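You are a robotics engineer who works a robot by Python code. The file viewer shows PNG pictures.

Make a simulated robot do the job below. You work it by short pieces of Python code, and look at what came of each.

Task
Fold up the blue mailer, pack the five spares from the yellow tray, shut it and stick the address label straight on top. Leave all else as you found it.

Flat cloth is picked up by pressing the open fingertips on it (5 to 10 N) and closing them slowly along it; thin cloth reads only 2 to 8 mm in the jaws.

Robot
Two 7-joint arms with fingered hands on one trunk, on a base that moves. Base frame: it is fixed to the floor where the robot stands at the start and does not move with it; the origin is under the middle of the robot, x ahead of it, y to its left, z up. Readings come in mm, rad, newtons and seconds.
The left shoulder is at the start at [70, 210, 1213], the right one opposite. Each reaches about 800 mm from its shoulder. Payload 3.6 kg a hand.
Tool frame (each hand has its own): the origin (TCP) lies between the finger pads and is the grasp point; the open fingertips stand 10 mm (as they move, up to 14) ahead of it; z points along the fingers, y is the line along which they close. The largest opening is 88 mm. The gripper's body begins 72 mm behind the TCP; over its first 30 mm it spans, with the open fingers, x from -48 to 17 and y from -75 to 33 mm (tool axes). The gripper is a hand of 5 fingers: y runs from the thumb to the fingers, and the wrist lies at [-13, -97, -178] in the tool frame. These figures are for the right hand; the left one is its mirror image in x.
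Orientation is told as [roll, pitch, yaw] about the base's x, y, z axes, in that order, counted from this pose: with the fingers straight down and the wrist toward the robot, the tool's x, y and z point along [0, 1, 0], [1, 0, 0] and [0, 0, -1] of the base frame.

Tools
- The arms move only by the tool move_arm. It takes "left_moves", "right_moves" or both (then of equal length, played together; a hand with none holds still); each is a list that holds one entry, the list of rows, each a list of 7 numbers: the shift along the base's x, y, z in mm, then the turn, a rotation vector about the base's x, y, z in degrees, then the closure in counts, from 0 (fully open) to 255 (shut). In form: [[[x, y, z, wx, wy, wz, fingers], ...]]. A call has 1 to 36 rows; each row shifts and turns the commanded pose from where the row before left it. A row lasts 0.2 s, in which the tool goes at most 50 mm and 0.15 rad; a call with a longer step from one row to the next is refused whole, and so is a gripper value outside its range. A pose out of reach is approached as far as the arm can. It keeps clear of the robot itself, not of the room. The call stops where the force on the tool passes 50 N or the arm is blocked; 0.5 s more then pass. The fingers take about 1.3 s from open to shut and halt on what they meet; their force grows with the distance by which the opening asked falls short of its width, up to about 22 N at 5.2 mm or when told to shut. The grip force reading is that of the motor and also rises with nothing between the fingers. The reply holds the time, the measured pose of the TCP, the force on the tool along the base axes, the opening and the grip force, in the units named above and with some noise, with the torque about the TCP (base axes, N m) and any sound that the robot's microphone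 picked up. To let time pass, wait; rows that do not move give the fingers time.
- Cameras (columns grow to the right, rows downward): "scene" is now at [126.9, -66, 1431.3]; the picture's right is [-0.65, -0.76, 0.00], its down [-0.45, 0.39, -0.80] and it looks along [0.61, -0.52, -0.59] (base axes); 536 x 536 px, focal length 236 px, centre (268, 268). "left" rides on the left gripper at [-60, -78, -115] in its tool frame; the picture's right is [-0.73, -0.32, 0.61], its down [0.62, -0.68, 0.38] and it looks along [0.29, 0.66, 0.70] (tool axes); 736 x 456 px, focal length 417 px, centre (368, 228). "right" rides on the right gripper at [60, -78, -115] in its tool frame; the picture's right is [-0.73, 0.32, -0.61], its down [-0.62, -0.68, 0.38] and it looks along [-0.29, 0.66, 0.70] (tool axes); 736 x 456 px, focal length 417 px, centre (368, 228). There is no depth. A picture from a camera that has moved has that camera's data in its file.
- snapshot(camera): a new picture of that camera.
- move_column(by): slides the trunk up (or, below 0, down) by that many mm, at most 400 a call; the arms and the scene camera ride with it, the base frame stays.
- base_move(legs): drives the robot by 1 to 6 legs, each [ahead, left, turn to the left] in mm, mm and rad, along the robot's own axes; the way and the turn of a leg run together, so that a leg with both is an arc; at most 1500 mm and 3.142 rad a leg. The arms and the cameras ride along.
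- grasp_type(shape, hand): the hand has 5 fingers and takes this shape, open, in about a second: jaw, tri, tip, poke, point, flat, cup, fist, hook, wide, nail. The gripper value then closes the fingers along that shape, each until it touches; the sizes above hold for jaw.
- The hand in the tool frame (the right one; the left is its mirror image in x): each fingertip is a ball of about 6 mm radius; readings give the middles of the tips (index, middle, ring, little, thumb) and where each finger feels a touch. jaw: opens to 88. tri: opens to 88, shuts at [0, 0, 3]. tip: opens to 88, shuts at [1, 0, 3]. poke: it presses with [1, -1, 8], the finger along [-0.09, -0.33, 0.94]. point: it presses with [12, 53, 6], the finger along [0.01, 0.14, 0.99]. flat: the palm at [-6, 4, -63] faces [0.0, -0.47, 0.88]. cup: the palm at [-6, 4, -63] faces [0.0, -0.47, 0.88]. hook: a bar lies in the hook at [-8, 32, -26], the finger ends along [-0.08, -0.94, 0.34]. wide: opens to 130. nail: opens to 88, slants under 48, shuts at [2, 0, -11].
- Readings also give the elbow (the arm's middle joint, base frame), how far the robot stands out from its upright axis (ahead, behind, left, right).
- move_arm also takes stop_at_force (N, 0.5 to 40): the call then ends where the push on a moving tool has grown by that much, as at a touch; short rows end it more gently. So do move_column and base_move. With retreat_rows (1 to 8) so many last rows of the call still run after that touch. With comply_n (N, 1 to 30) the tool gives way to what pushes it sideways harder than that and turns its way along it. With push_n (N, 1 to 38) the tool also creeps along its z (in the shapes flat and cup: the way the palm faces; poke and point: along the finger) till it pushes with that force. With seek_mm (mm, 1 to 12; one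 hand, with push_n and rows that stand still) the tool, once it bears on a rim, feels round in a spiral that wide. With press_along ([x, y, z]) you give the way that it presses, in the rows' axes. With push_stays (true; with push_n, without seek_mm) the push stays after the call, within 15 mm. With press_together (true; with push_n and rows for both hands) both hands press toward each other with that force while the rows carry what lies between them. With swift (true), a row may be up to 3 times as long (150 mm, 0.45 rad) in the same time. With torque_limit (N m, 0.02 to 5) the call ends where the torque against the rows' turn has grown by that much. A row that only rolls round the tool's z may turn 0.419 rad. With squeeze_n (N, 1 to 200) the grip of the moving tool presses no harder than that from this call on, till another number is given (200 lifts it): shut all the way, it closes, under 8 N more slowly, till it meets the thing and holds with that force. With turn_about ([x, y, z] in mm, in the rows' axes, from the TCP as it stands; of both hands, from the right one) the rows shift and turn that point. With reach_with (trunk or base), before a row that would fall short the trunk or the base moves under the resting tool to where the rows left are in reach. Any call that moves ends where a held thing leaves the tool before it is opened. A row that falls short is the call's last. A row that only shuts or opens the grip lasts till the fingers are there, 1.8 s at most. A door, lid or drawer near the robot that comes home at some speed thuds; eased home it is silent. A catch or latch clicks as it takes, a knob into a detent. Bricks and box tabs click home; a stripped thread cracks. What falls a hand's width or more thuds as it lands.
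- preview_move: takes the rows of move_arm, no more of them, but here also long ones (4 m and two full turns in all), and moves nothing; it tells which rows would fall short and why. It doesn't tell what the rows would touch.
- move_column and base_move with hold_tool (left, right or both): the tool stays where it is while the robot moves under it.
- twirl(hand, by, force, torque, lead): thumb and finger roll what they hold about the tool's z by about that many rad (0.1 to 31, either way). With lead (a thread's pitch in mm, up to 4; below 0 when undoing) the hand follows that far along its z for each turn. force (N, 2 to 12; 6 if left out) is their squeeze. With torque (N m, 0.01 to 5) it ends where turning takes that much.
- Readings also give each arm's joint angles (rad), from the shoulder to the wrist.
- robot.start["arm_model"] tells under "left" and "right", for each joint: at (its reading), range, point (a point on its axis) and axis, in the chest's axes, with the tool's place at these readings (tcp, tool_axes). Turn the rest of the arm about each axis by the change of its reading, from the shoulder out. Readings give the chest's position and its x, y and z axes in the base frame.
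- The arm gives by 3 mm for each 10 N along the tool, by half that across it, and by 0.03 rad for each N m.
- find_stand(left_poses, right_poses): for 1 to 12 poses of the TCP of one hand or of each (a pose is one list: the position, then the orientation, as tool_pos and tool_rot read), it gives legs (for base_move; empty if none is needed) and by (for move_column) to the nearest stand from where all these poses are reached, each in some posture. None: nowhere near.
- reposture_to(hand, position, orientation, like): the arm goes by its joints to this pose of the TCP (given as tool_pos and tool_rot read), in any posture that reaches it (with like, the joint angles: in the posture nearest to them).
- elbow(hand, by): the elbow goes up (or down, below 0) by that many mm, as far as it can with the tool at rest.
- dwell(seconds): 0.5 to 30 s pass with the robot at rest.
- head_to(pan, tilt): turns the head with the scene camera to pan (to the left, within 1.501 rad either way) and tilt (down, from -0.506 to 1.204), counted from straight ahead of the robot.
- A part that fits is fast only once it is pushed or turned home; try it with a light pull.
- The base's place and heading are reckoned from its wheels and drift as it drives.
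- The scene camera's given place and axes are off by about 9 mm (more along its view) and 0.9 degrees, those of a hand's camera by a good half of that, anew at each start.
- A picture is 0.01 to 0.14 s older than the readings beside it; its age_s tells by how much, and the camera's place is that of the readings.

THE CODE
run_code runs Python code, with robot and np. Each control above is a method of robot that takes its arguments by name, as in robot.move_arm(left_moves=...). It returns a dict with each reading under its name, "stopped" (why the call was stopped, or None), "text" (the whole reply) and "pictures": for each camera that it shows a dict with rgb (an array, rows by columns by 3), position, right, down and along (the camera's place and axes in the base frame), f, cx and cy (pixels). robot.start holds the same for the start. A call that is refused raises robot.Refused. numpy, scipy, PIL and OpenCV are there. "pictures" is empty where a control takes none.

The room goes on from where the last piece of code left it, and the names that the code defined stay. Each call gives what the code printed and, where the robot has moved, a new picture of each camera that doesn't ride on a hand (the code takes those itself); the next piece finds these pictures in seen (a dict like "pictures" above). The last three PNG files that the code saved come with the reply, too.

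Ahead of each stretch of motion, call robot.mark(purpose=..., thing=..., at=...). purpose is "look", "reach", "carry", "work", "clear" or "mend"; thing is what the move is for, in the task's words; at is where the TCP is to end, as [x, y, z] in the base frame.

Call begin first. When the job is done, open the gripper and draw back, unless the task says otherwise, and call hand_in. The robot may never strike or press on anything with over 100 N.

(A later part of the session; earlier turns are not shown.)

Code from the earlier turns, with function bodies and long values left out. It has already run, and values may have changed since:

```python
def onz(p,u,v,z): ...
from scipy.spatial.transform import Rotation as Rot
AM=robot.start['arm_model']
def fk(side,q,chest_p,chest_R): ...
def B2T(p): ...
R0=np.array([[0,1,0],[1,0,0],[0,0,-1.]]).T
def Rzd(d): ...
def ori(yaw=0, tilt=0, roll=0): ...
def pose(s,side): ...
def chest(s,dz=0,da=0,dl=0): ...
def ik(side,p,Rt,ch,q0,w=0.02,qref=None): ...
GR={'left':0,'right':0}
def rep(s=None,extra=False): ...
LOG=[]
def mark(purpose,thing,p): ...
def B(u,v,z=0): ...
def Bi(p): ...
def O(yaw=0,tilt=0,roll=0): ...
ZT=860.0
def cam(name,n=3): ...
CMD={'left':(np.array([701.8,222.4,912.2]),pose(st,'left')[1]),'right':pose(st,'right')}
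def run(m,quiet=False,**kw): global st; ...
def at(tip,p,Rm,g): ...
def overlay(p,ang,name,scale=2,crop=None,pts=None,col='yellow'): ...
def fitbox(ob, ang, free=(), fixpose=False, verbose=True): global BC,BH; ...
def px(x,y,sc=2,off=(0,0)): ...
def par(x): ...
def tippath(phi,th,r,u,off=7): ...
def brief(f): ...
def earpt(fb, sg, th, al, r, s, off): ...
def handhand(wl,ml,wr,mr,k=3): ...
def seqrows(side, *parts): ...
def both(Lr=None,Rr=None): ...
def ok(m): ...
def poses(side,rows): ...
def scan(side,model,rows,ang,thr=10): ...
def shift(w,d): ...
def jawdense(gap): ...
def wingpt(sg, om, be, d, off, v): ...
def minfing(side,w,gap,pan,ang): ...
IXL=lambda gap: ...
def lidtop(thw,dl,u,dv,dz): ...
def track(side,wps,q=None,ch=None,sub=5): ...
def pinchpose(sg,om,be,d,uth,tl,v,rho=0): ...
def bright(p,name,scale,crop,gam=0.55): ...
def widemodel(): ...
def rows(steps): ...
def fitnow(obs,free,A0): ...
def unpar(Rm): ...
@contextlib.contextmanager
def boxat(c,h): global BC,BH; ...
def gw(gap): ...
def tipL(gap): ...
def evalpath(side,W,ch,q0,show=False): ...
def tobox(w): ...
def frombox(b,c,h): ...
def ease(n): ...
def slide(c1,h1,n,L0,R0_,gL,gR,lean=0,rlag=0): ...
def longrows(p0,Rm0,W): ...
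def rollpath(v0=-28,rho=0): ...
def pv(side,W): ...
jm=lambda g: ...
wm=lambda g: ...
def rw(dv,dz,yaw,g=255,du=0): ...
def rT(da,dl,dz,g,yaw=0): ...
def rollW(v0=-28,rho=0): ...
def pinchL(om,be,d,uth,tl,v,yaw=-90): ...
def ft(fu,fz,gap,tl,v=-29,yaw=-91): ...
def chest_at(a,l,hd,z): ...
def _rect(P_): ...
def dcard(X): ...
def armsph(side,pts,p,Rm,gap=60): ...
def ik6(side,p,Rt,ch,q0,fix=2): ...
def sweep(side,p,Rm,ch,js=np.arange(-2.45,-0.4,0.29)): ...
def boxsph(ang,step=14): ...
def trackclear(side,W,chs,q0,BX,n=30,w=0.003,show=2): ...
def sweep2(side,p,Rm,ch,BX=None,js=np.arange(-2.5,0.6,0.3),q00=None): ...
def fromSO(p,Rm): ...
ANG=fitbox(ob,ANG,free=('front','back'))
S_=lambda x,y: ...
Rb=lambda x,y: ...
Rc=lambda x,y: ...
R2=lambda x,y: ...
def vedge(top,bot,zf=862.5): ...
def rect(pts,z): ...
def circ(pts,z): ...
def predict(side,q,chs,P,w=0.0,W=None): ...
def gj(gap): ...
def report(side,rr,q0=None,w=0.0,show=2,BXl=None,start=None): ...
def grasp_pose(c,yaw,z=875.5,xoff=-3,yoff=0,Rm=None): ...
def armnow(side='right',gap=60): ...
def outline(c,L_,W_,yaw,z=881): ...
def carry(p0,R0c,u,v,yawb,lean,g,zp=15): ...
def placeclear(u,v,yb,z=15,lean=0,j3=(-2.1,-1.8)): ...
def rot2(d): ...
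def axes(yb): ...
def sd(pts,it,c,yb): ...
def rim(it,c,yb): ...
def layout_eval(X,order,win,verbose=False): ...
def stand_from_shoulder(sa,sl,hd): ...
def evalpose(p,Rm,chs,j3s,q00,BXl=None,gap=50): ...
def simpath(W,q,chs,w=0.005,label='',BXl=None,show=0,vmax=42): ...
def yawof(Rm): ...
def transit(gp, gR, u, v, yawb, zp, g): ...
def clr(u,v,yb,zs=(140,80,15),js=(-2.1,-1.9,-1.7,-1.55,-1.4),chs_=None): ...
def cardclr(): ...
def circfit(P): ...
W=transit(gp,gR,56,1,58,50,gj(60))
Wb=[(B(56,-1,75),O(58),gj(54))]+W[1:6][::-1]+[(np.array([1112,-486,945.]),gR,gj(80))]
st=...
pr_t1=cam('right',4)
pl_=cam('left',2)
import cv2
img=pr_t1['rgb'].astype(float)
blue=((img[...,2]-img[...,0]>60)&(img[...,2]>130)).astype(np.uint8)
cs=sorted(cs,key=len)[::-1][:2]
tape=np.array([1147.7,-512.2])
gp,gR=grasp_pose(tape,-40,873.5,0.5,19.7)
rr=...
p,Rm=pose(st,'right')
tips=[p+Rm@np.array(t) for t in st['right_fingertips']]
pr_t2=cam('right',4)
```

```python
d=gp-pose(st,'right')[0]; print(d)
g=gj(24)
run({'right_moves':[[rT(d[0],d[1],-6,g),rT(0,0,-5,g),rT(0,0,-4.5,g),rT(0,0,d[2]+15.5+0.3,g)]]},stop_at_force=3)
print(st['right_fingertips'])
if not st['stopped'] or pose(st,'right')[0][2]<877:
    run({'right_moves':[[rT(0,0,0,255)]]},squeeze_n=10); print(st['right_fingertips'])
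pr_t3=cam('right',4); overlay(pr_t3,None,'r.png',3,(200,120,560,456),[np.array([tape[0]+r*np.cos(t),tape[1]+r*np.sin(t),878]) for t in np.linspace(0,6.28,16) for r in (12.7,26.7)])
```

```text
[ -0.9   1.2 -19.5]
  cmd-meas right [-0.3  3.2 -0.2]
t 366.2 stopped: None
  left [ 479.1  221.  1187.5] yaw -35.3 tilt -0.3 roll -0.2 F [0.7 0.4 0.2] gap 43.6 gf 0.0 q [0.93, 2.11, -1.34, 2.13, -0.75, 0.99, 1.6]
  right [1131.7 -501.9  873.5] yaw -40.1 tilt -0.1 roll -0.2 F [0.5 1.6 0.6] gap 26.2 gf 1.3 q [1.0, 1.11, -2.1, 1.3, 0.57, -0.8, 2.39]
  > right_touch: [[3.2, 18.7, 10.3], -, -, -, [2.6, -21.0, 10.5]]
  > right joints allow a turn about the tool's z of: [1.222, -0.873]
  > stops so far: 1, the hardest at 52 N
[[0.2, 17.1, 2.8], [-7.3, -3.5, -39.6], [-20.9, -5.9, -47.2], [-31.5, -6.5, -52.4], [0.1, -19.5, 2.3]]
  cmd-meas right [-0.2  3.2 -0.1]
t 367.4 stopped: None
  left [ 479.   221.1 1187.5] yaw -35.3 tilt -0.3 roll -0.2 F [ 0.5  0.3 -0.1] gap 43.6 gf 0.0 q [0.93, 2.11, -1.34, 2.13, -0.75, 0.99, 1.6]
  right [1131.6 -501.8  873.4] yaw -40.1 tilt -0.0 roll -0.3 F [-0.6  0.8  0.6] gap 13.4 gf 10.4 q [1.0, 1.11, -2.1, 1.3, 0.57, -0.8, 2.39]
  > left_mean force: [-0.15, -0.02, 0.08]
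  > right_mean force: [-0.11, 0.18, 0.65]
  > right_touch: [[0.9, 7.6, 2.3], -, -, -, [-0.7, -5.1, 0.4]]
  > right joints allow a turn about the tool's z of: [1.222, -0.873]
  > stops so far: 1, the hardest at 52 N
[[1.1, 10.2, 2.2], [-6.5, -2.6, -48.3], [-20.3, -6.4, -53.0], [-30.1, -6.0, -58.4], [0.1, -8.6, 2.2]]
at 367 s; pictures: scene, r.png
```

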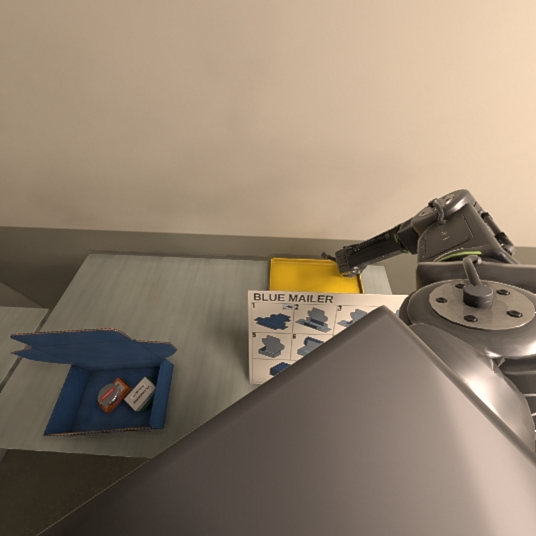

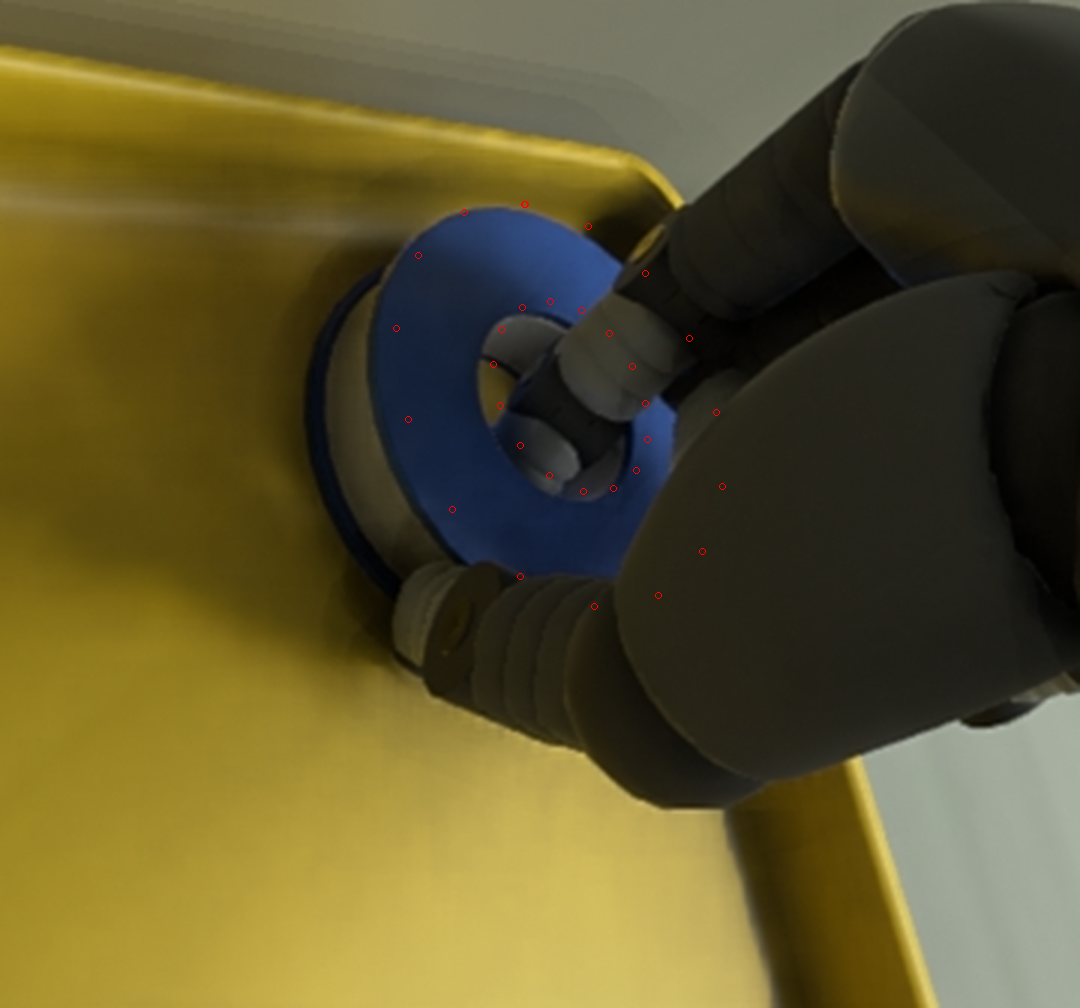

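```python
for s_ in LOG:
    if 235<s_['time_s']<273:
        print(s_['time_s'],np.round(B2T(s_['robot x, y, heading'][:2]+[0]))[:2],round(s_['chest position'][2]),[ (np.round(pose(s_,k)[0]).tolist(),np.round(Rot.from_matrix(pose(s_,k)[1]@R0.T).as_euler('xyz',degrees=True)).tolist(),np.round(s_[k+'_joint angles'],1).tolist()) for k in ('left','right')])
print(AM['left']['range']); print({k:np.round(v,1).tolist() for k,v in AM['right'].items() if k in('point','tcp','at')})
print([ (s_['time_s'],k,s_[k+'_shape']) for s_ in LOG for k in ('left','right') if s_.get(k+'_shape') in ('flat','poke','point','cup')][:5])
```

```text
236.7 [203. 136.] 1273 [([519.0, 269.0, 796.0], [0.0, -58.0, -21.0], [0.0, 0.8, -1.4, 1.5, -1.9, -1.2, 2.5]), ([585.0, -46.0, 901.0], [0.0, -0.0, 21.0], [1.2, 1.1, -2.0, 2.3, 0.2, -0.9, 1.4])]
240.3 [203. 136.] 1272 [([598.0, 133.0, 969.0], [0.0, -14.0, -76.0], [0.8, 0.7, -1.2, 2.1, -2.1, 0.8, 3.0]), ([587.0, -45.0, 901.0], [0.0, -0.0, 21.0], [1.2, 1.1, -2.0, 2.3, 0.2, -0.9, 1.4])]
242.2 [203. 136.] 1272 [([608.0, 105.0, 949.0], [0.0, -9.0, -79.0], [0.8, 0.6, -1.2, 2.0, -2.1, 0.9, 2.9]), ([584.0, -47.0, 900.0], [-0.0, -1.0, 21.0], [1.2, 1.1, -2.0, 2.3, 0.2, -0.9, 1.4])]
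247.1 [203. 136.] 1273 [([612.0, 106.0, 928.0], [-0.0, -27.0, -78.0], [0.6, 0.7, -1.2, 1.9, -1.8, 0.5, 2.5]), ([590.0, -46.0, 900.0], [-0.0, -1.0, 21.0], [1.2, 1.1, -2.0, 2.3, 0.2, -0.9, 1.4])]
250.2 [203. 136.] 1273 [([610.0, 119.0, 888.0], [-0.0, -0.0, -81.0], [0.8, 0.5, -1.3, 1.8, -2.1, 1.0, 2.9]), ([591.0, -46.0, 900.0], [-0.0, -1.0, 21.0], [1.2, 1.1, -2.0, 2.3, 0.2, -0.9, 1.4])]
252.3 [203. 136.] 1272 [([610.0, 127.0, 890.0], [-0.0, 0.0, -81.0], [0.8, 0.6, -1.3, 1.8, -2.1, 1.0, 2.9]), ([592.0, -47.0, 900.0], [-0.0, -1.0, 20.0], [1.2, 1.1, -2.0, 2.3, 0.2, -0.9, 1.4])]
255.4 [203. 136.] 1273 [([604.0, 124.0, 877.0], [-13.0, -1.0, -81.0], [0.8, 0.5, -1.2, 1.7, -1.8, 1.0, 2.7]), ([592.0, -46.0, 900.0], [-0.0, -1.0, 21.0], [1.2, 1.1, -2.0, 2.3, 0.2, -0.9, 1.4])]
258.0 [203. 136.] 1274 [([654.0, 273.0, 879.0], [-14.0, -1.0, -89.0], [0.8, 0.7, -1.1, 1.5, -1.4, 1.2, 2.1]), ([621.0, 105.0, 901.0], [0.0, -0.0, 13.0], [1.2, 0.6, -1.8, 2.1, 0.3, -1.3, 1.6])]
262.7 [203. 136.] 1275 [([459.0, 549.0, 1060.0], [-0.0, 0.0, -70.0], [0.9, 2.1, -1.3, 2.1, -0.7, 1.0, 1.6]), ([479.0, -381.0, 1062.0], [-0.0, -0.0, -20.0], [1.8, 2.3, -1.8, 2.3, 1.2, -1.1, 0.4])]
264.7 [203. 136.] 1404 [([459.0, 548.0, 1187.0], [-0.0, 0.0, -70.0], [0.9, 2.1, -1.3, 2.1, -0.7, 1.0, 1.6]), ([479.0, -381.0, 1188.0], [-0.0, 0.0, -20.0], [1.8, 2.3, -1.8, 2.3, 1.2, -1.1, 0.3])]
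267.6 [ 503. -185.] 1403 [([475.0, 296.0, 1187.0], [-0.0, 0.0, -35.0], [0.9, 2.1, -1.3, 2.1, -0.7, 1.0, 1.6]), ([1019.0, -456.0, 1190.0], [-0.0, 0.0, 15.0], [1.8, 2.3, -1.8, 2.3, 1.2, -1.1, 0.3])]
268.9 [ 503. -185.] 1402 [([477.0, 295.0, 1188.0], [-0.0, 0.0, -35.0], [0.9, 2.1, -1.3, 2.1, -0.7, 1.0, 1.6]), ([1023.0, -457.0, 1188.0], [-0.0, 0.0, 15.0], [1.8, 2.3, -1.8, 2.3, 1.2, -1.1, 0.3])]
271.5 [ 503. -185.] 1399 [([478.0, 294.0, 1188.0], [-0.0, 0.0, -35.0], [0.9, 2.1, -1.3, 2.1, -0.7, 1.0, 1.6]), ([1092.0, -275.0, 931.0], [0.0, 0.0, 14.0], [1.2, 1.2, -2.1, 1.7, 0.1, -0.7, 1.9])]
272.7 [ 503. -185.] 1399 [([478.0, 294.0, 1188.0], [-0.0, 0.0, -35.0], [0.9, 2.1, -1.3, 2.1, -0.7, 1.0, 1.6]), ([1094.0, -275.0, 900.0], [-0.0, 0.0, 14.0], [1.1, 1.1, -2.1, 1.6, 0.1, -0.6, 2.0])]
[[-1.15192, 2.96706], [-0.40143, 2.56563], [-2.56563, 2.56563], [0.03491, 2.51327], [-2.86234, 2.86234], [-1.41372, 1.41372], [-3.00197, 3.00197]]
{'at': [-1.1, 1.2, 1.6, 2.3, 1.5, -1.4, 0.4], 'point': [[67.5, -140.4, 0.5], [67.5, -208.3, 0.6], [36.1, -293.2, -15.9], [-13.3, -502.6, -42.2], [73.2, -497.0, 2.6], [237.6, -427.2, 88.1], [270.8, -427.2, 44.3]], 'tcp': [335.0, -414.7, -89.4]}
[(70.5, 'right', 'poke'), (74.9, 'right', 'poke'), (78.3, 'right', 'poke'), (80.6, 'right', 'poke'), (83.6, 'right', 'poke')]
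at 367 s; pictures: none, as the robot has not moved
```

```python
HG=np.array([0,76,76.])
def lidfr(e):
    e=np.radians(e); return np.array([0,-np.cos(e),np.sin(e)]),np.array([0,-np.sin(e),-np.cos(e)])
U_=np.array([1.,0,0])
def flapP(sg,s,y,ph,e,off=7.5):
    d,n=lidfr(e); ph=np.radians(ph); return HG+sg*109.5*U_+s*d+y*(sg*np.cos(ph)*U_+np.sin(ph)*n)+off*(sg*np.sin(ph)*U_-np.cos(ph)*n)
def tuckP(u,t,th,e,off=0):
    d,n=lidfr(e); th=np.radians(th); return HG+u*U_+148*d+t*(d*np.cos(th)+n*np.sin(th))+off*(d*np.sin(th)-n*np.cos(th))
def lidP(u,s,e,off=7.5):
    d,n=lidfr(e); return HG+u*U_+s*d-off*n
def ANGc(e,ph=0,th=0,phL=None): 
    A=dict(ANG); A.update(lid=180-e-A['back'],dustR=ph,dustL=ph if phL is None else phL,tuck=th); return A
IR=np.array([5,49,2.]); IL=np.array([-5,49,2.]); TH=np.array([0,-50,1.]); CF=np.array([-8,78,-23.5])
def keyposes(tau=55,yf=15,roll=45,tl=0):
    Rr=O(0,tl,roll); Rl=O(0,tl,-roll); Rf=O(0,tau,0)
    KR=[at(np.array([0,20,0]),B(58,5,50),O(10),0)]+[at(IR,B(*flapP(1,58,45,ph,e)),Rr,0) for ph,e in ((0,90),(45,88),(92,85),(92,50))]
    KR+=[at(CF,B(*tuckP(30,68,th,e)),O(yf,t_,0),0) for th,e,t_ in ((0,50,tau),(40,45,tau),(75,40,tau),(107,30,tau-15))]
    KL=[at(IL,B(*flapP(-1,58,45,ph,e)),Rl,0) for ph,e in ((0,90),(45,88),(92,85),(92,50))]+[at(TH,B(*lidP(-70,110,e)),O(-10,0,r),0) for e,r in ((50,-20),(25,-10),(0,0))]
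    KLab=[(np.array([580,-294,934.]),ori(0,90),0),(B(17,-45,95),O(0,75),0)]
    return KR,KL,KLab
for a_,l_,z_ in [(205,137,1273),(160,137,1273),(160,137,1220),(120,137,1220),(160,180,1220),(160,137,1170)]:
    ch_=chest_at(a_,l_,0,z_); KR,KL,KLab=keyposes(); print('STAND',a_,l_,z_)
    for side,K,q in (('right',KR,[1.2,0.6,-1.8,2.1,0.3,-1.2,1.5]),('left',KL,[0.9,1.2,-1.3,2.1,-0.7,1.0,1.6]),('right',KLab,[0,0.8,-1.3,1.7,1.5,-1.0,0.5])):
        s_=''
        for p,Rm,g in K:
            q,e,mg,pts=ik(side,p,Rm,ch_,q); s_+=' %d/%.2f(j%d)'%(e,mg.min(),mg.argmin()+1)
        print('  ',side[0],s_,np.round(q,1))
```

```text
STAND 205 137 1273
   r  0/0.27(j6) 0/0.75(j4) 0/0.60(j4) 0/0.49(j4) 0/0.50(j4) 0/0.19(j4) 0/0.31(j4) 0/0.51(j4) 0/0.49(j4) [-0.1  0.5 -0.9  2.  -1.1 -0.7  1.4]
   l  0/0.52(j4) 0/0.39(j4) 0/0.31(j4) 0/0.33(j4) 0/0.40(j6) 0/0.28(j6) 0/0.18(j6) [ 1.3  0.7 -1.8  2.   0.6 -1.2  1.5]
   r  43/0.00(j6) 0/0.40(j6) [ 0.   0.3 -1.   1.7 -2.  -1.   2. ]
STAND 160 137 1273
   r  0/0.36(j6) 0/0.95(j4) 0/0.78(j4) 0/0.67(j4) 0/0.66(j4) 0/0.29(j4) 0/0.38(j4) 0/0.58(j4) 0/0.58(j4) [-0.1  0.5 -0.9  1.9 -1.  -0.6  1.3]
   l  0/0.51(j3) 0/0.55(j4) 0/0.46(j4) 0/0.47(j4) 0/0.47(j6) 0/0.35(j6) 0/0.25(j6) [ 1.3  0.6 -1.7  1.8  0.6 -1.2  1.4]
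   r  36/0.00(j6) 0/0.42(j6) [ 0.1  0.3 -1.   1.6 -1.9 -1.   2. ]
STAND 160 137 1220
   r  0/0.31(j6) 0/0.87(j4) 0/0.70(j4) 0/0.58(j4) 0/0.56(j4) 0/0.15(j4) 0/0.22(j4) 0/0.39(j4) 0/0.39(j4) [ 0.   0.5 -0.9  2.1 -0.8 -0.7  1.1]
   l  0/0.27(j3) 0/0.47(j4) 0/0.38(j4) 0/0.36(j4) 0/0.43(j6) 0/0.33(j6) 0/0.24(j6) [ 1.5  0.6 -1.8  1.9  0.8 -1.2  1.4]
   r  0/0.01(j7) 0/0.54(j6) [ 0.1  0.3 -0.9  1.8 -1.8 -0.9  1.8]
STAND 120 137 1220
   r  0/0.38(j6) 0/0.79(j6) 0/0.80(j6) 0/0.76(j4) 0/0.72(j4) 0/0.26(j4) 0/0.31(j4) 0/0.48(j4) 0/0.49(j4) [ 0.1  0.5 -0.9  2.  -0.7 -0.7  1.1]
   l  0/0.16(j3) 0/0.63(j4) 0/0.53(j4) 0/0.50(j4) 0/0.47(j6) 0/0.38(j6) 0/0.29(j6) [ 1.5  0.6 -1.7  1.7  0.8 -1.1  1.3]
   r  0/0.00(j7) 0/0.54(j6) [ 0.2  0.2 -0.9  1.7 -1.7 -0.9  1.9]
STAND 160 180 1220
   r  0/0.35(j6) 0/0.84(j6) 0/0.74(j4) 0/0.61(j4) 0/0.58(j4) 0/0.10(j4) 0/0.17(j4) 0/0.35(j4) 0/0.35(j4) [-0.   0.7 -0.8  2.2 -0.8 -0.7  1.2]
   l  0/0.58(j4) 0/0.44(j4) 0/0.36(j4) 0/0.34(j4) 0/0.39(j6) 0/0.31(j6) 0/0.23(j6) [ 1.5  0.5 -1.8  1.8  0.8 -1.2  1.5]
   r  35/0.00(j6) 0/0.55(j6) [ 0.1  0.4 -0.9  1.8 -1.8 -0.9  1.9]
STAND 160 137 1170
   r  0/0.29(j6) 0/0.81(j6) 0/0.65(j4) 0/0.53(j4) 0/0.48(j4) 0/0.05(j4) 0/0.08(j4) 0/0.24(j4) 0/0.24(j4) [ 0.   0.5 -0.9  2.3 -0.6 -0.8  1. ]
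   l  0/0.02(j3) 0/0.42(j4) 0/0.32(j4) 0/0.28(j4) 0/0.39(j6) 0/0.32(j6) 0/0.24(j6) [ 1.7  0.6 -1.8  1.9  0.9 -1.2  1.4]
   r  0/0.00(j6) 0/0.58(j4) [ 0.1  0.2 -0.9  1.9 -1.7 -0.8  1.6]
at 367 s; pictures: none, as the robot has not moved
```

```python
for a_,l_,z_ in [(150,110,1260),(150,137,1260),(150,80,1260),(130,110,1260)]:
    ch_=chest_at(a_,l_,0,z_); KR,KL,KLab=keyposes(); print('STAND',a_,l_,z_)
    KLab=[(np.array([578,-294,934.]),ori(0,70),0),(np.array([540,-294,950.]),ori(0,70),0),(B(17,-45,95),O(0,61),0)]
    for side,K,q in (('right',KR,[1.2,0.6,-1.8,2.1,0.3,-1.2,1.5]),('left',KL,[0.9,1.2,-1.3,2.1,-0.7,1.0,1.6]),('right',KLab,[0,0.8,-1.3,1.7,-1.5,-1.0,1.9])):
        s_=''
        for p,Rm,g in K:
            q,e,mg,pts=ik(side,p,Rm,ch_,q); s_+=' %d/%.2f(j%d)'%(e,mg.min(),mg.argmin()+1)
        print('  ',side[0],s_,np.round(q,1))
# lift path and drive
CMD['right']=(pose(st,'right')[0],CMD['right'][1]); p0=CMD['right'][0]
Wl=[(p0+[-3,3,22],ori(-40),255),(p0+[-20,22,70],ori(-34),255),(np.array([1065,-385,1070.]),ori(-5),255),(np.array([965,-190,1185.]),ori(40),255)]
rrL=seqrows('right',(Wl,dict(vmax=40))); qe,(pe,Re)=report('right',rrL,w=0.005,show=2); ok({'right_moves':[rrL]})
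c0,Rc0=chest(st); h0=np.degrees(np.arctan2(Rc0[1,0],Rc0[0,0])); b0=B2T(st['robot x, y, heading'][:2]+[0]); print(c0,h0,b0)
tgt=np.array([150,110,0.]); th=np.radians(0-h0); D=tgt-b0
dleg=Rzd(-h0-np.degrees(th)/2)@D/np.sinc(th/2/np.pi); print(dleg,th)
t,Rm,pts,ax=fk('right',qe,c0,Rc0); XR,rR=armsph('right',pts,pe,Re,15); XR=np.vstack([XR,pe+Re@np.array([0,20,3.])]); rR=np.r_[rR,28]
t,Rm,pts,ax=fk('left',np.array(st['left_joint angles']),c0,Rc0); XL,rL=armsph('left',pts,*pose(st,'left'),44)
BX=boxsph(ANG)
for f in np.linspace(0,1,9):
    bf=b0+(Rzd(h0+np.degrees(th*f)/2)@dleg)*f*np.sinc(th*f/2/np.pi); Mv=Rzd(np.degrees(th*f))
    out=[]
    for X,r in ((XR,rR),(XL,rL)):
        Y=(X-b0)@Mv.T+bf; out+=[(dcard(Y)-r).min(),(np.linalg.norm(Y[:,None]-BX[None],axis=2).min(1)-r).min(),(1184-Y[:,0]-r).min()]
    col=[bf+Rzd(h0+np.degrees(th*f))@np.array([-60,y,0]) for y in (95,-95)]
    print(np.round(bf[:2]),'tcpR',np.round((pe-b0)@Mv.T+bf),np.round(out),'col a',np.round(max(c[0] for c in col)))
```

```text
STAND 150 110 1260
   r  0/0.34(j6) 0/0.94(j6) 0/0.79(j4) 0/0.68(j4) 0/0.67(j4) 0/0.32(j4) 0/0.40(j4) 0/0.59(j4) 0/0.59(j4) [ 0.   0.4 -0.9  1.9 -0.9 -0.6  1.2]
   l  0/0.27(j3) 0/0.60(j4) 0/0.50(j4) 0/0.49(j4) 0/0.51(j6) 0/0.38(j6) 0/0.28(j6) [ 1.3  0.7 -1.7  1.8  0.7 -1.1  1.3]
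   r  0/0.18(j6) 0/0.14(j6) 0/0.56(j2) [ 0.1  0.2 -0.9  1.7 -1.5 -0.8  1.6]
STAND 150 137 1260
   r  0/0.36(j6) 0/0.92(j6) 0/0.80(j4) 0/0.69(j4) 0/0.67(j4) 0/0.28(j4) 0/0.36(j4) 0/0.55(j4) 0/0.55(j4) [-0.   0.5 -0.9  2.  -0.9 -0.6  1.2]
   l  0/0.42(j3) 0/0.57(j4) 0/0.48(j4) 0/0.47(j4) 0/0.47(j6) 0/0.36(j6) 0/0.26(j6) [ 1.3  0.6 -1.7  1.8  0.7 -1.2  1.4]
   r  0/0.14(j7) 0/0.11(j6) 0/0.62(j2) [ 0.1  0.2 -0.9  1.8 -1.5 -0.8  1.6]
STAND 150 80 1260
   r  0/0.32(j6) 0/0.95(j6) 0/0.78(j4) 0/0.68(j4) 0/0.67(j4) 0/0.37(j4) 0/0.45(j4) 0/0.64(j4) 0/0.64(j4) [ 0.   0.3 -1.   1.9 -0.9 -0.7  1.2]
   l  0/0.18(j3) 0/0.27(j3) 0/0.53(j4) 0/0.53(j4) 0/0.56(j6) 0/0.42(j6) 0/0.31(j6) [ 1.3  0.8 -1.6  1.8  0.7 -1.1  1.2]
   r  0/0.21(j6) 0/0.19(j6) 0/0.48(j2) [ 0.1  0.1 -0.9  1.7 -1.5 -0.8  1.6]
STAND 130 110 1260
   r  0/0.38(j6) 0/0.89(j6) 0/0.88(j4) 0/0.77(j4) 0/0.75(j4) 0/0.37(j4) 0/0.44(j4) 0/0.63(j4) 0/0.63(j4) [ 0.1  0.4 -0.9  1.9 -0.9 -0.6  1.2]
   l  0/0.25(j3) 0/0.58(j3) 0/0.57(j4) 0/0.57(j4) 0/0.54(j6) 0/0.41(j6) 0/0.31(j6) [ 1.3  0.7 -1.6  1.7  0.7 -1.1  1.2]
   r  0/0.22(j7) 0/0.19(j6) 0/0.55(j2) [ 0.2  0.2 -0.9  1.7 -1.5 -0.8  1.6]
1 [1116. -485.  933.] [ 1.1  1.3 -2.   1.6  0.5 -0.9  2.3] e0 m0.47 elb [ 919. -578. 1344.] card 65(9) lid-arm 458 hand 473(23) wall 35
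3 [1092. -444. 1002.] [ 1.2  1.5 -1.9  1.9  0.4 -1.   2. ] e0 m0.38 elb [ 893. -613. 1374.] card 62(11) lid-arm 439 hand 426(23) wall 58
5 [1069. -393. 1063.] [ 1.2  1.6 -1.8  2.2  0.5 -1.1  1.8] e0 m0.32 elb [ 878. -628. 1388.] card 80(12) lid-arm 425 hand 386(23) wall 82
7 [1040. -335. 1110.] [ 1.3  1.6 -1.7  2.3  0.5 -1.1  1.6] e0 m0.19 elb [ 880. -627. 1392.] card 92(36) lid-arm 404 hand 354(23) wall 107
9 [1007. -271. 1151.] [ 1.3  1.5 -1.6  2.4  0.7 -1.2  1.4] e0 m0.08 elb [ 902. -606. 1389.] card 90(26) lid-arm 376 hand 328(23) wall 133
11 [ 974. -207. 1179.] [ 1.4  1.3 -1.6  2.5  0.8 -1.3  1.3] e0 m0.05 elb [ 936. -564. 1386.] card 79(25) lid-arm 348 hand 295(0) wall 161
12 [ 965. -190. 1185.] [ 1.4  1.2 -1.6  2.5  0.8 -1.3  1.2] e0 m0.06 elb [ 945. -550. 1386.] card 76(25) lid-arm 340 hand 281(0) wall 169
min card, box-arm, box-hand, wall [ 62. 341. 281.  23.]
13 rows: every row is in reach
[ 507.2 -258.9 1404.9] 34.7604975976037 [ 504.6 -265.8    0. ]
[-229.6  471.8    0. ] -0.6066851327097635
[ 505. -266.] tcpR [ 965. -190. 1185.] [ 70. 265. 165. 479. 230. 644.] col a 509.0
[ 449. -232.] tcpR [ 913. -191. 1185.] [ 35. 235. 217. 522. 246. 663.] col a 445.0
[ 395. -193.] tcpR [ 862. -188. 1185.] [ 27. 209. 269. 564. 263. 679.] col a 383.0
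[ 345. -151.] tcpR [ 811. -181. 1185.] [ 53. 188. 322. 607. 281. 693.] col a 325.0
[ 299. -105.] tcpR [ 761. -170. 1185.] [ 95. 176. 373. 649. 296. 704.] col a 270.0
[255. -56.] tcpR [ 711. -156. 1185.] [139. 173. 425. 691. 312. 712.] col a 218.0
[216.  -3.] tcpR [ 663. -137. 1185.] [183. 179. 474. 731. 331. 718.] col a 171.0
[181.  52.] tcpR [ 616. -116. 1185.] [227. 194. 520. 763. 348. 722.] col a 128.0
[150. 110.] tcpR [ 571.  -90. 1185.] [271. 216. 565. 794. 363. 722.] col a 90.0
at 367 s; pictures: scene
```

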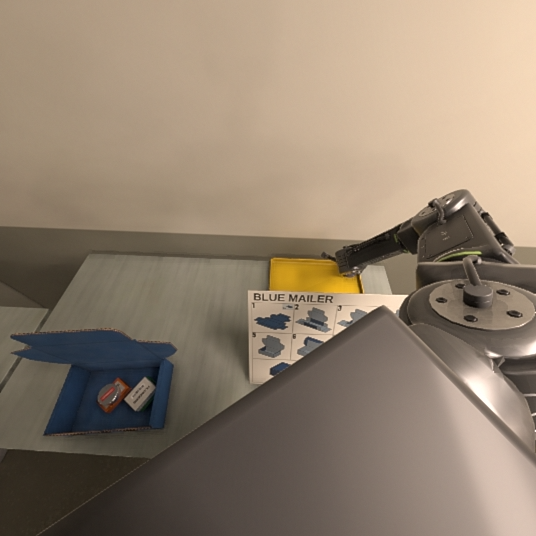

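```python
Wl=[(p0+[-3,3,22],ori(-40),255),(p0+[-20,22,70],ori(-34),255),(np.array([1065,-375,1065.]),ori(-3),255),(np.array([1010,-225,1150.]),ori(30),255),(np.array([965,-115,1178.]),ori(44),255)]
rrL=seqrows('right',(Wl,dict(vmax=40))); qe,(pe,Re)=report('right',rrL,w=0.005,show=0)
tgt=np.array([145,120,0.]); D=tgt-b0; dleg=Rzd(-h0-np.degrees(th)/2)@D/np.sinc(th/2/np.pi)
def drivecheck(qe,pe,Re):
    t,Rm,pts,ax=fk('right',qe,c0,Rc0); XR,rR=armsph('right',pts,pe,Re,15); XR=np.vstack([XR,pe+Re@np.array([0,20,3.])]); rR=np.r_[rR,28]; o=[]
    for f in np.linspace(0,1,21):
        bf=b0+(Rzd(h0+np.degrees(th*f)/2)@dleg)*f*np.sinc(th*f/2/np.pi); Mv=Rzd(np.degrees(th*f)); Y=(XR-b0)@Mv.T+bf
        o.append([(dcard(Y)-rR).min(),(np.linalg.norm(Y[:,None]-BX[None],axis=2).min(1)-rR).min()])
    print('drive: card, box',np.min(o,0),'end',(pe-b0)@Mv.T+bf); return np.min(o)
drivecheck(qe,pe,Re)
if ok({'right_moves':[rrL]}):
    mark('carry','spare: tape spool',B(75,-5,48))
    run({'right_moves':[rrL]}); armnow(gap=15)
    drivecheck(np.array(st['right_joint angles']),*pose(st,'right'))
pr_=cam('right',2); bright(pr_,'r.png',2,(0,0,736,456),0.8)
```

```text
min card, box-arm, box-hand, wall [ 61. 288. 237.  24.]
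drive: card, box [ 59.1 113.9] end [ 609.2  -18.6 1178. ]
14 rows: every row is in reach
  cmd-meas right [ 1.3 -4.8  1.2]
t 370.9 stopped: None
  left [ 478.6  222.5 1188.7] yaw -35.3 tilt -0.2 roll -0.2 F [-0.4  0.1 -0.2] gap 43.6 gf 0.0 q [0.93, 2.11, -1.34, 2.14, -0.75, 0.99, 1.59]
  right [ 963.7 -110.2 1176.8] yaw 43.7 tilt -0.0 roll -0.2 F [ 0.6  0.2 -0.8] gap 12.9 gf 10.0 q [1.58, 0.93, -1.78, 2.27, 0.81, -1.22, 1.36]
  > right_touch: [[0.7, 6.3, 1.2], -, -, -, [1.0, -5.1, 1.0]]
  > right joints allow a turn about the tool's z of: [2.094, -2.793]
  > stops so far: 1, the hardest at 52 N
now: elbow [ 980. -462. 1403.] card 86(25) box 233(25)
drive: card, box [ 62.6 110.4] end [ 610.9  -13.9 1176.8]
at 371 s; pictures: scene, r.png
```

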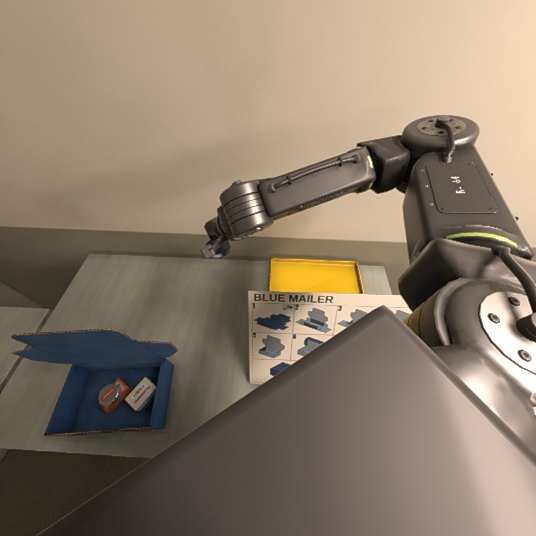

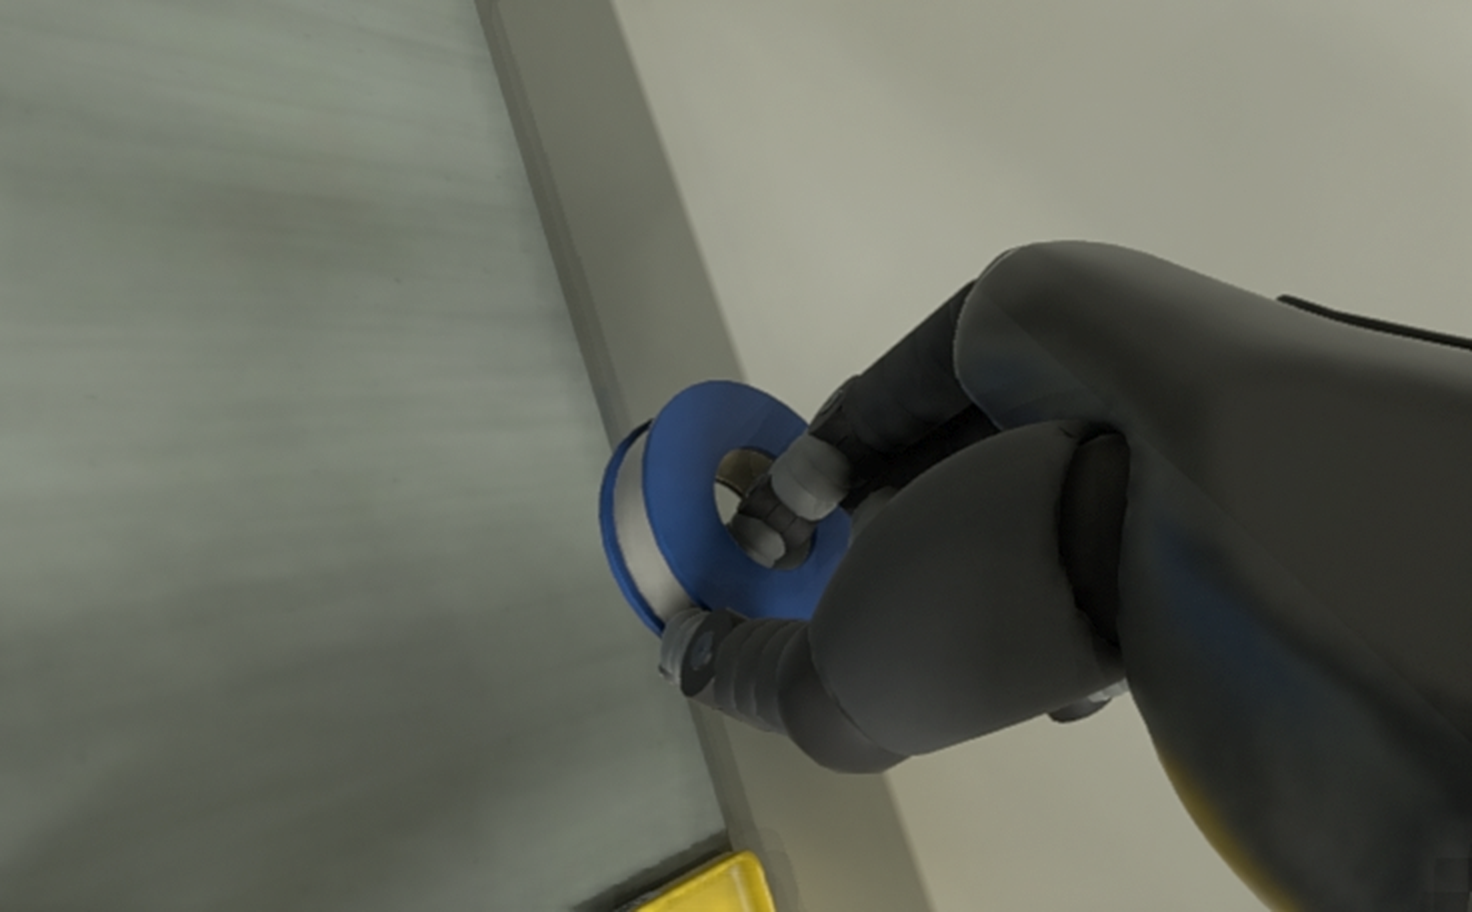

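```python
st=robot.base_move(legs=[[float(dleg[0]),float(dleg[1]),float(th)]]); LOG.append(st); print(st['stopped'],B2T(st['robot x, y, heading'][:2]+[0]))
if not st['stopped']:
    st=robot.move_column(by=-143); LOG.append(st); print(st['stopped'])
    st=robot.head_to(pan=0.0,tilt=0.78); LOG.append(st); rep()
for k in ('left','right'): CMD[k]=pose(st,k)
print(chest(st))
ps_=cam('scene',5); overlay(ps_,ANG,'s.png',4,(130,150,430,420))
pr_=cam('right',3); overlay(pr_,ANG,'r.png',2)
pl_=cam('left',3); overlay(pl_,ANG,'l.png',2)
```

```text
None [149.3 127.1   0. ]
None
t 377.7 stopped: None
  left [ 404.9  537.4 1044.8] yaw -70.1 tilt -0.3 roll -0.1 F [-0.1  0.9 -0.2] gap 43.6 gf 0.1 q [0.93, 2.1, -1.35, 2.13, -0.75, 0.98, 1.59]
  right [ 612.8  -14.4 1033.5] yaw 9.0 tilt -0.0 roll -0.2 F [-0.7 -0.2 -0.8] gap 11.3 gf 9.6 q [1.58, 0.94, -1.78, 2.27, 0.81, -1.22, 1.35]
  > right_touch: [[2.3, 6.4, 1.7], -, -, -, [1.3, -6.0, 2.0]]
  > stops so far: 1, the hardest at 52 N
(array([ 151.9,  125.2, 1264.6]), array([[ 1.,  0.,  0.],
       [-0.,  1.,  0.],
       [-0., -0.,  1.]]))
at 378 s; pictures: scene, s.png, r.png, l.png
```

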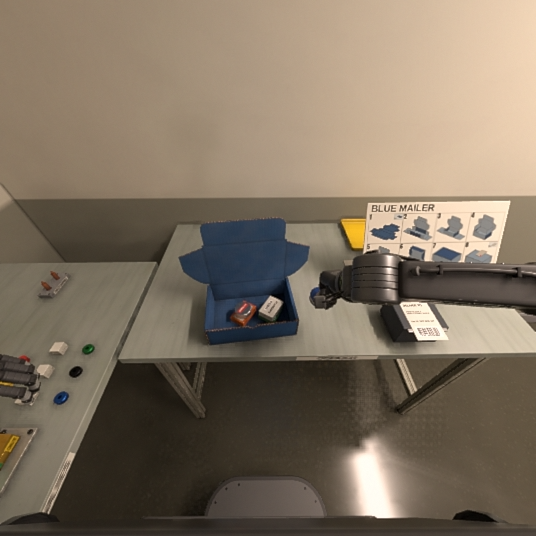

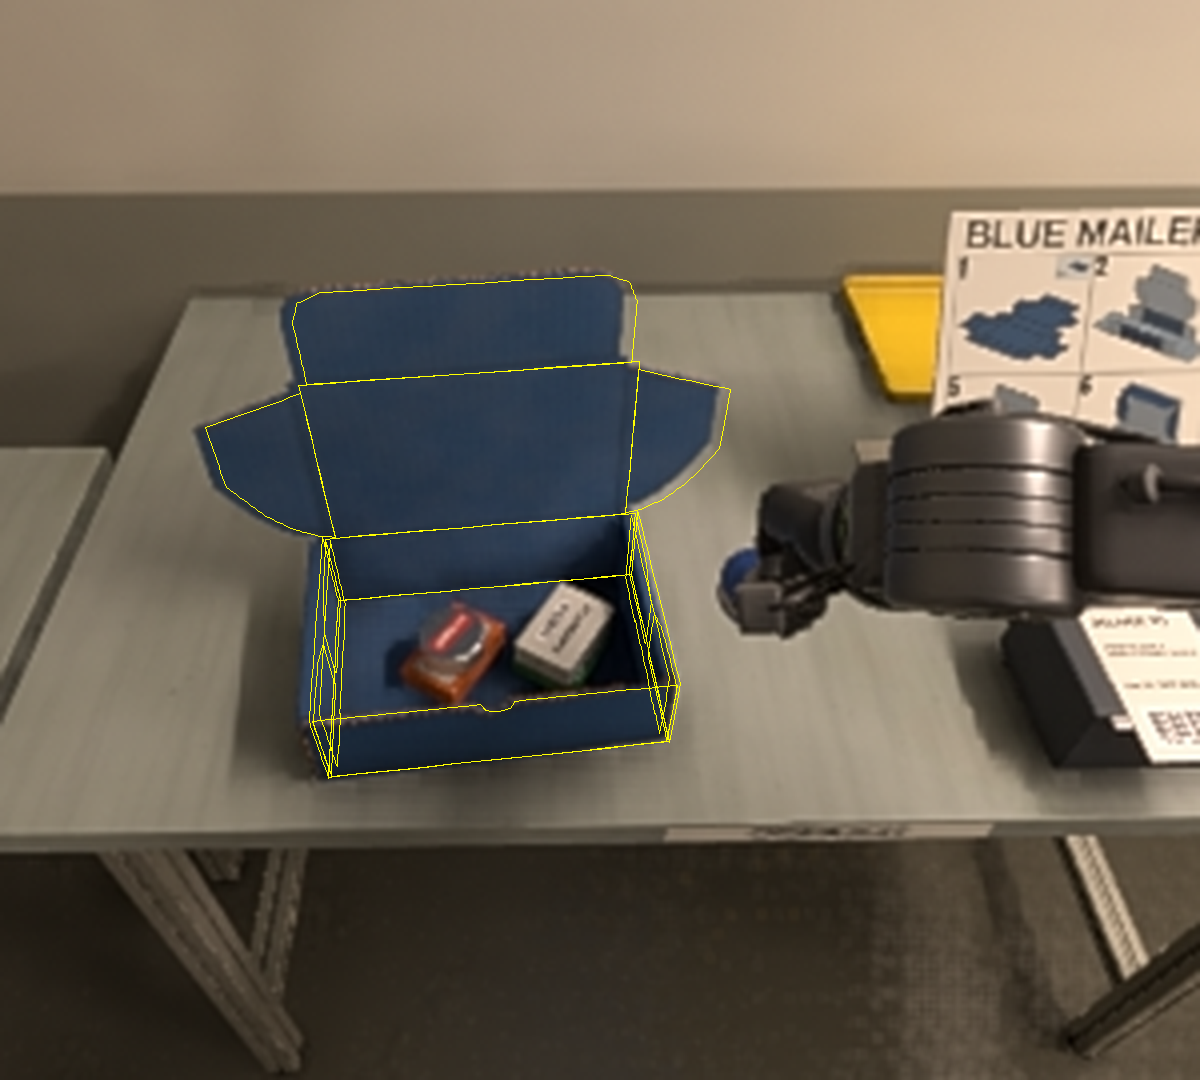

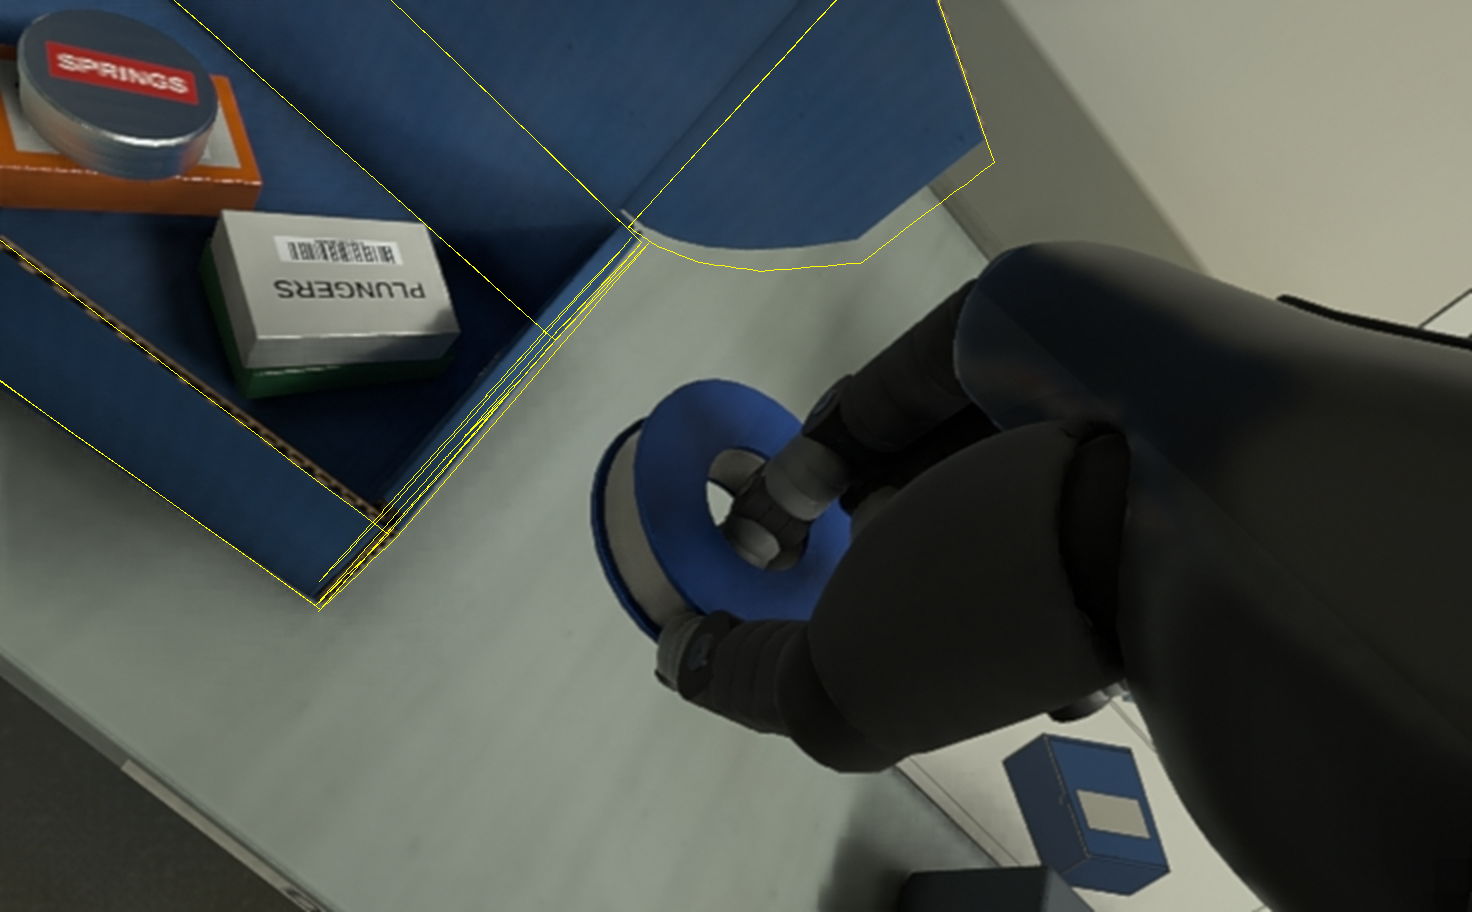

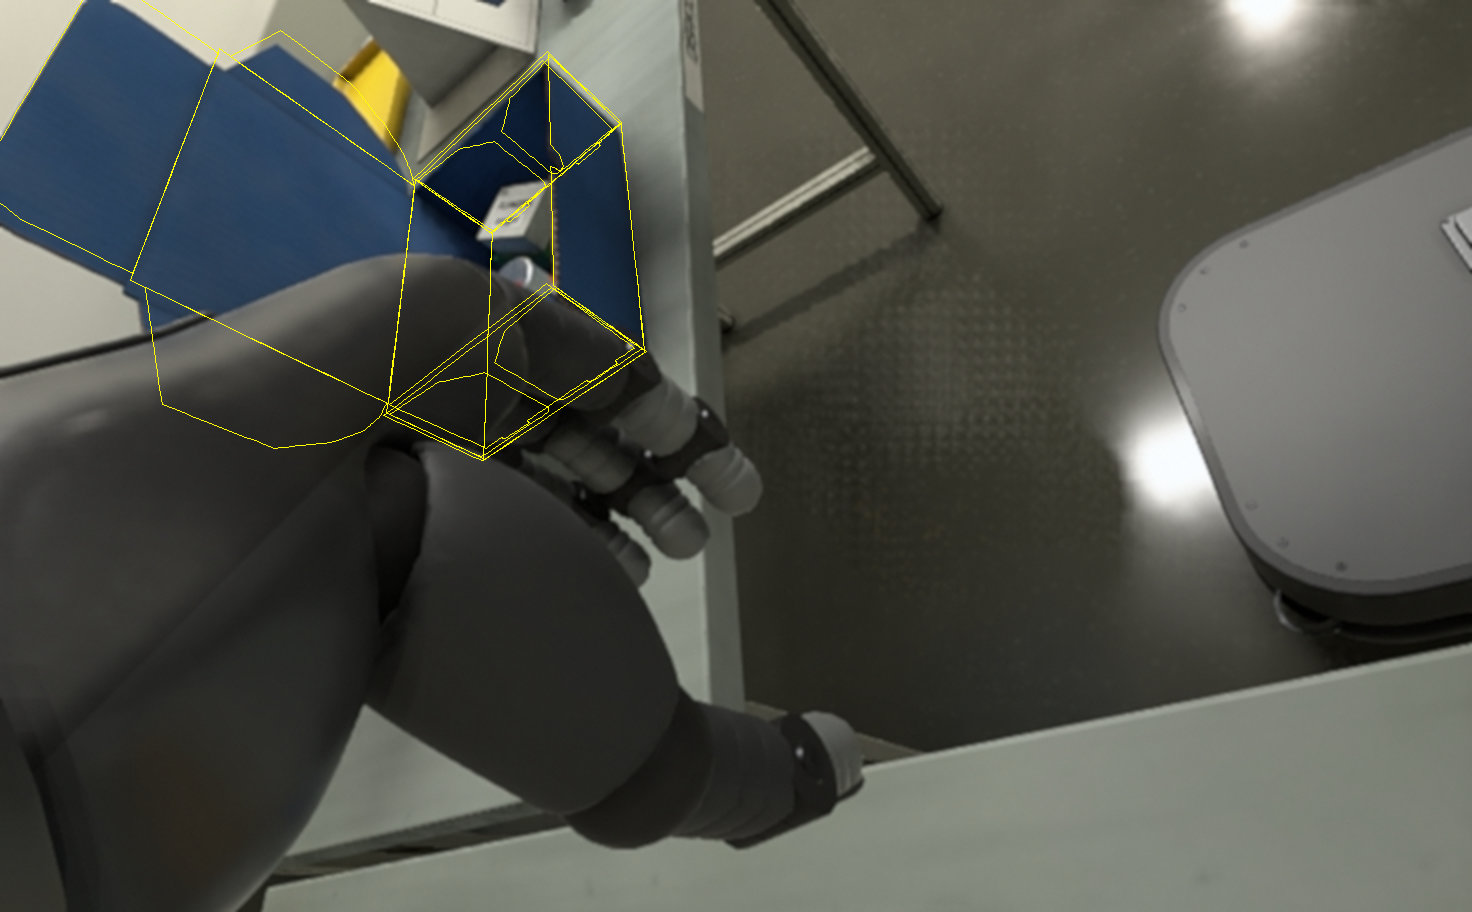

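```python
oS=(130,150)
ob=[(ps_,('dustL',5),px(194,430,4,oS)),(ps_,('dustR',5),px(717,388,4,oS)),(ps_,('front',0),px(317,777,4,oS)),(ps_,('front',1),px(661,742,4,oS)),(ps_,('front',5),px(487,711,4,oS)),
    (pr_,('dustR',5),px(984,141)),(pr_,('dustR',4),px(858,238)),(pr_,('dustR',0),px(624,210)),(pr_,('front',1),px(313,600)),(pr_,('front',2),px(385,524)),
    (pl_,('dustR',5),px(276,46)),(pl_,('lid',3),px(122,292)),(pl_,('dustL',6),px(138,300)),(pl_,('front',2),px(546,66))]
ANG=fitbox(ob,ANG,free=('lid','dustR','dustL'))
bright(pr_,'r0.png',4,(80,60,330,330),0.6)
overlay(ps_,ANG,'s.png',5,(160,200,340,360)); overlay(pr_,ANG,'r.png',2)
Wt=np.array([Bi(onz(pr_,*px(x,y),ZT+39.3)) for x,y in [(223,210),(425,223),(459,331),(256,339)]]); print(Wt,Wt.mean(0))
```

```text
BC [689.2 166.3 860. ] BH 7.0 {'front': 89.0, 'back': 90.2, 'earBR': 90, 'earFR': 90, 'outR': 90, 'inR': 180, 'lid': -1.7, 'earBL': 90, 'earFL': 90, 'outL': 90, 'inL': 180, 'dustR': -0.8, 'dustL': 3.5} res [ 1.3  0.1  1.  -2.8  4.8  0.8  0.  -1.6  3.1  0.1  1.2 -2.3 -2.   1.9 -1.9  1.3 -0.3 -3.9 -0.4 -2.6 -1.3 -1.7  0.6  0.3  0.3 -0.3 -0.1 -3.3]
[[ 21.4 -10.1  39.3]
 [ 61.3  40.8  39.3]
 [ 95.6  13.1  39.3]
 [ 56.2 -38.3  39.3]] [58.6  1.4 39.3]
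at 378 s; pictures: r0.png, s.png, r.png
```

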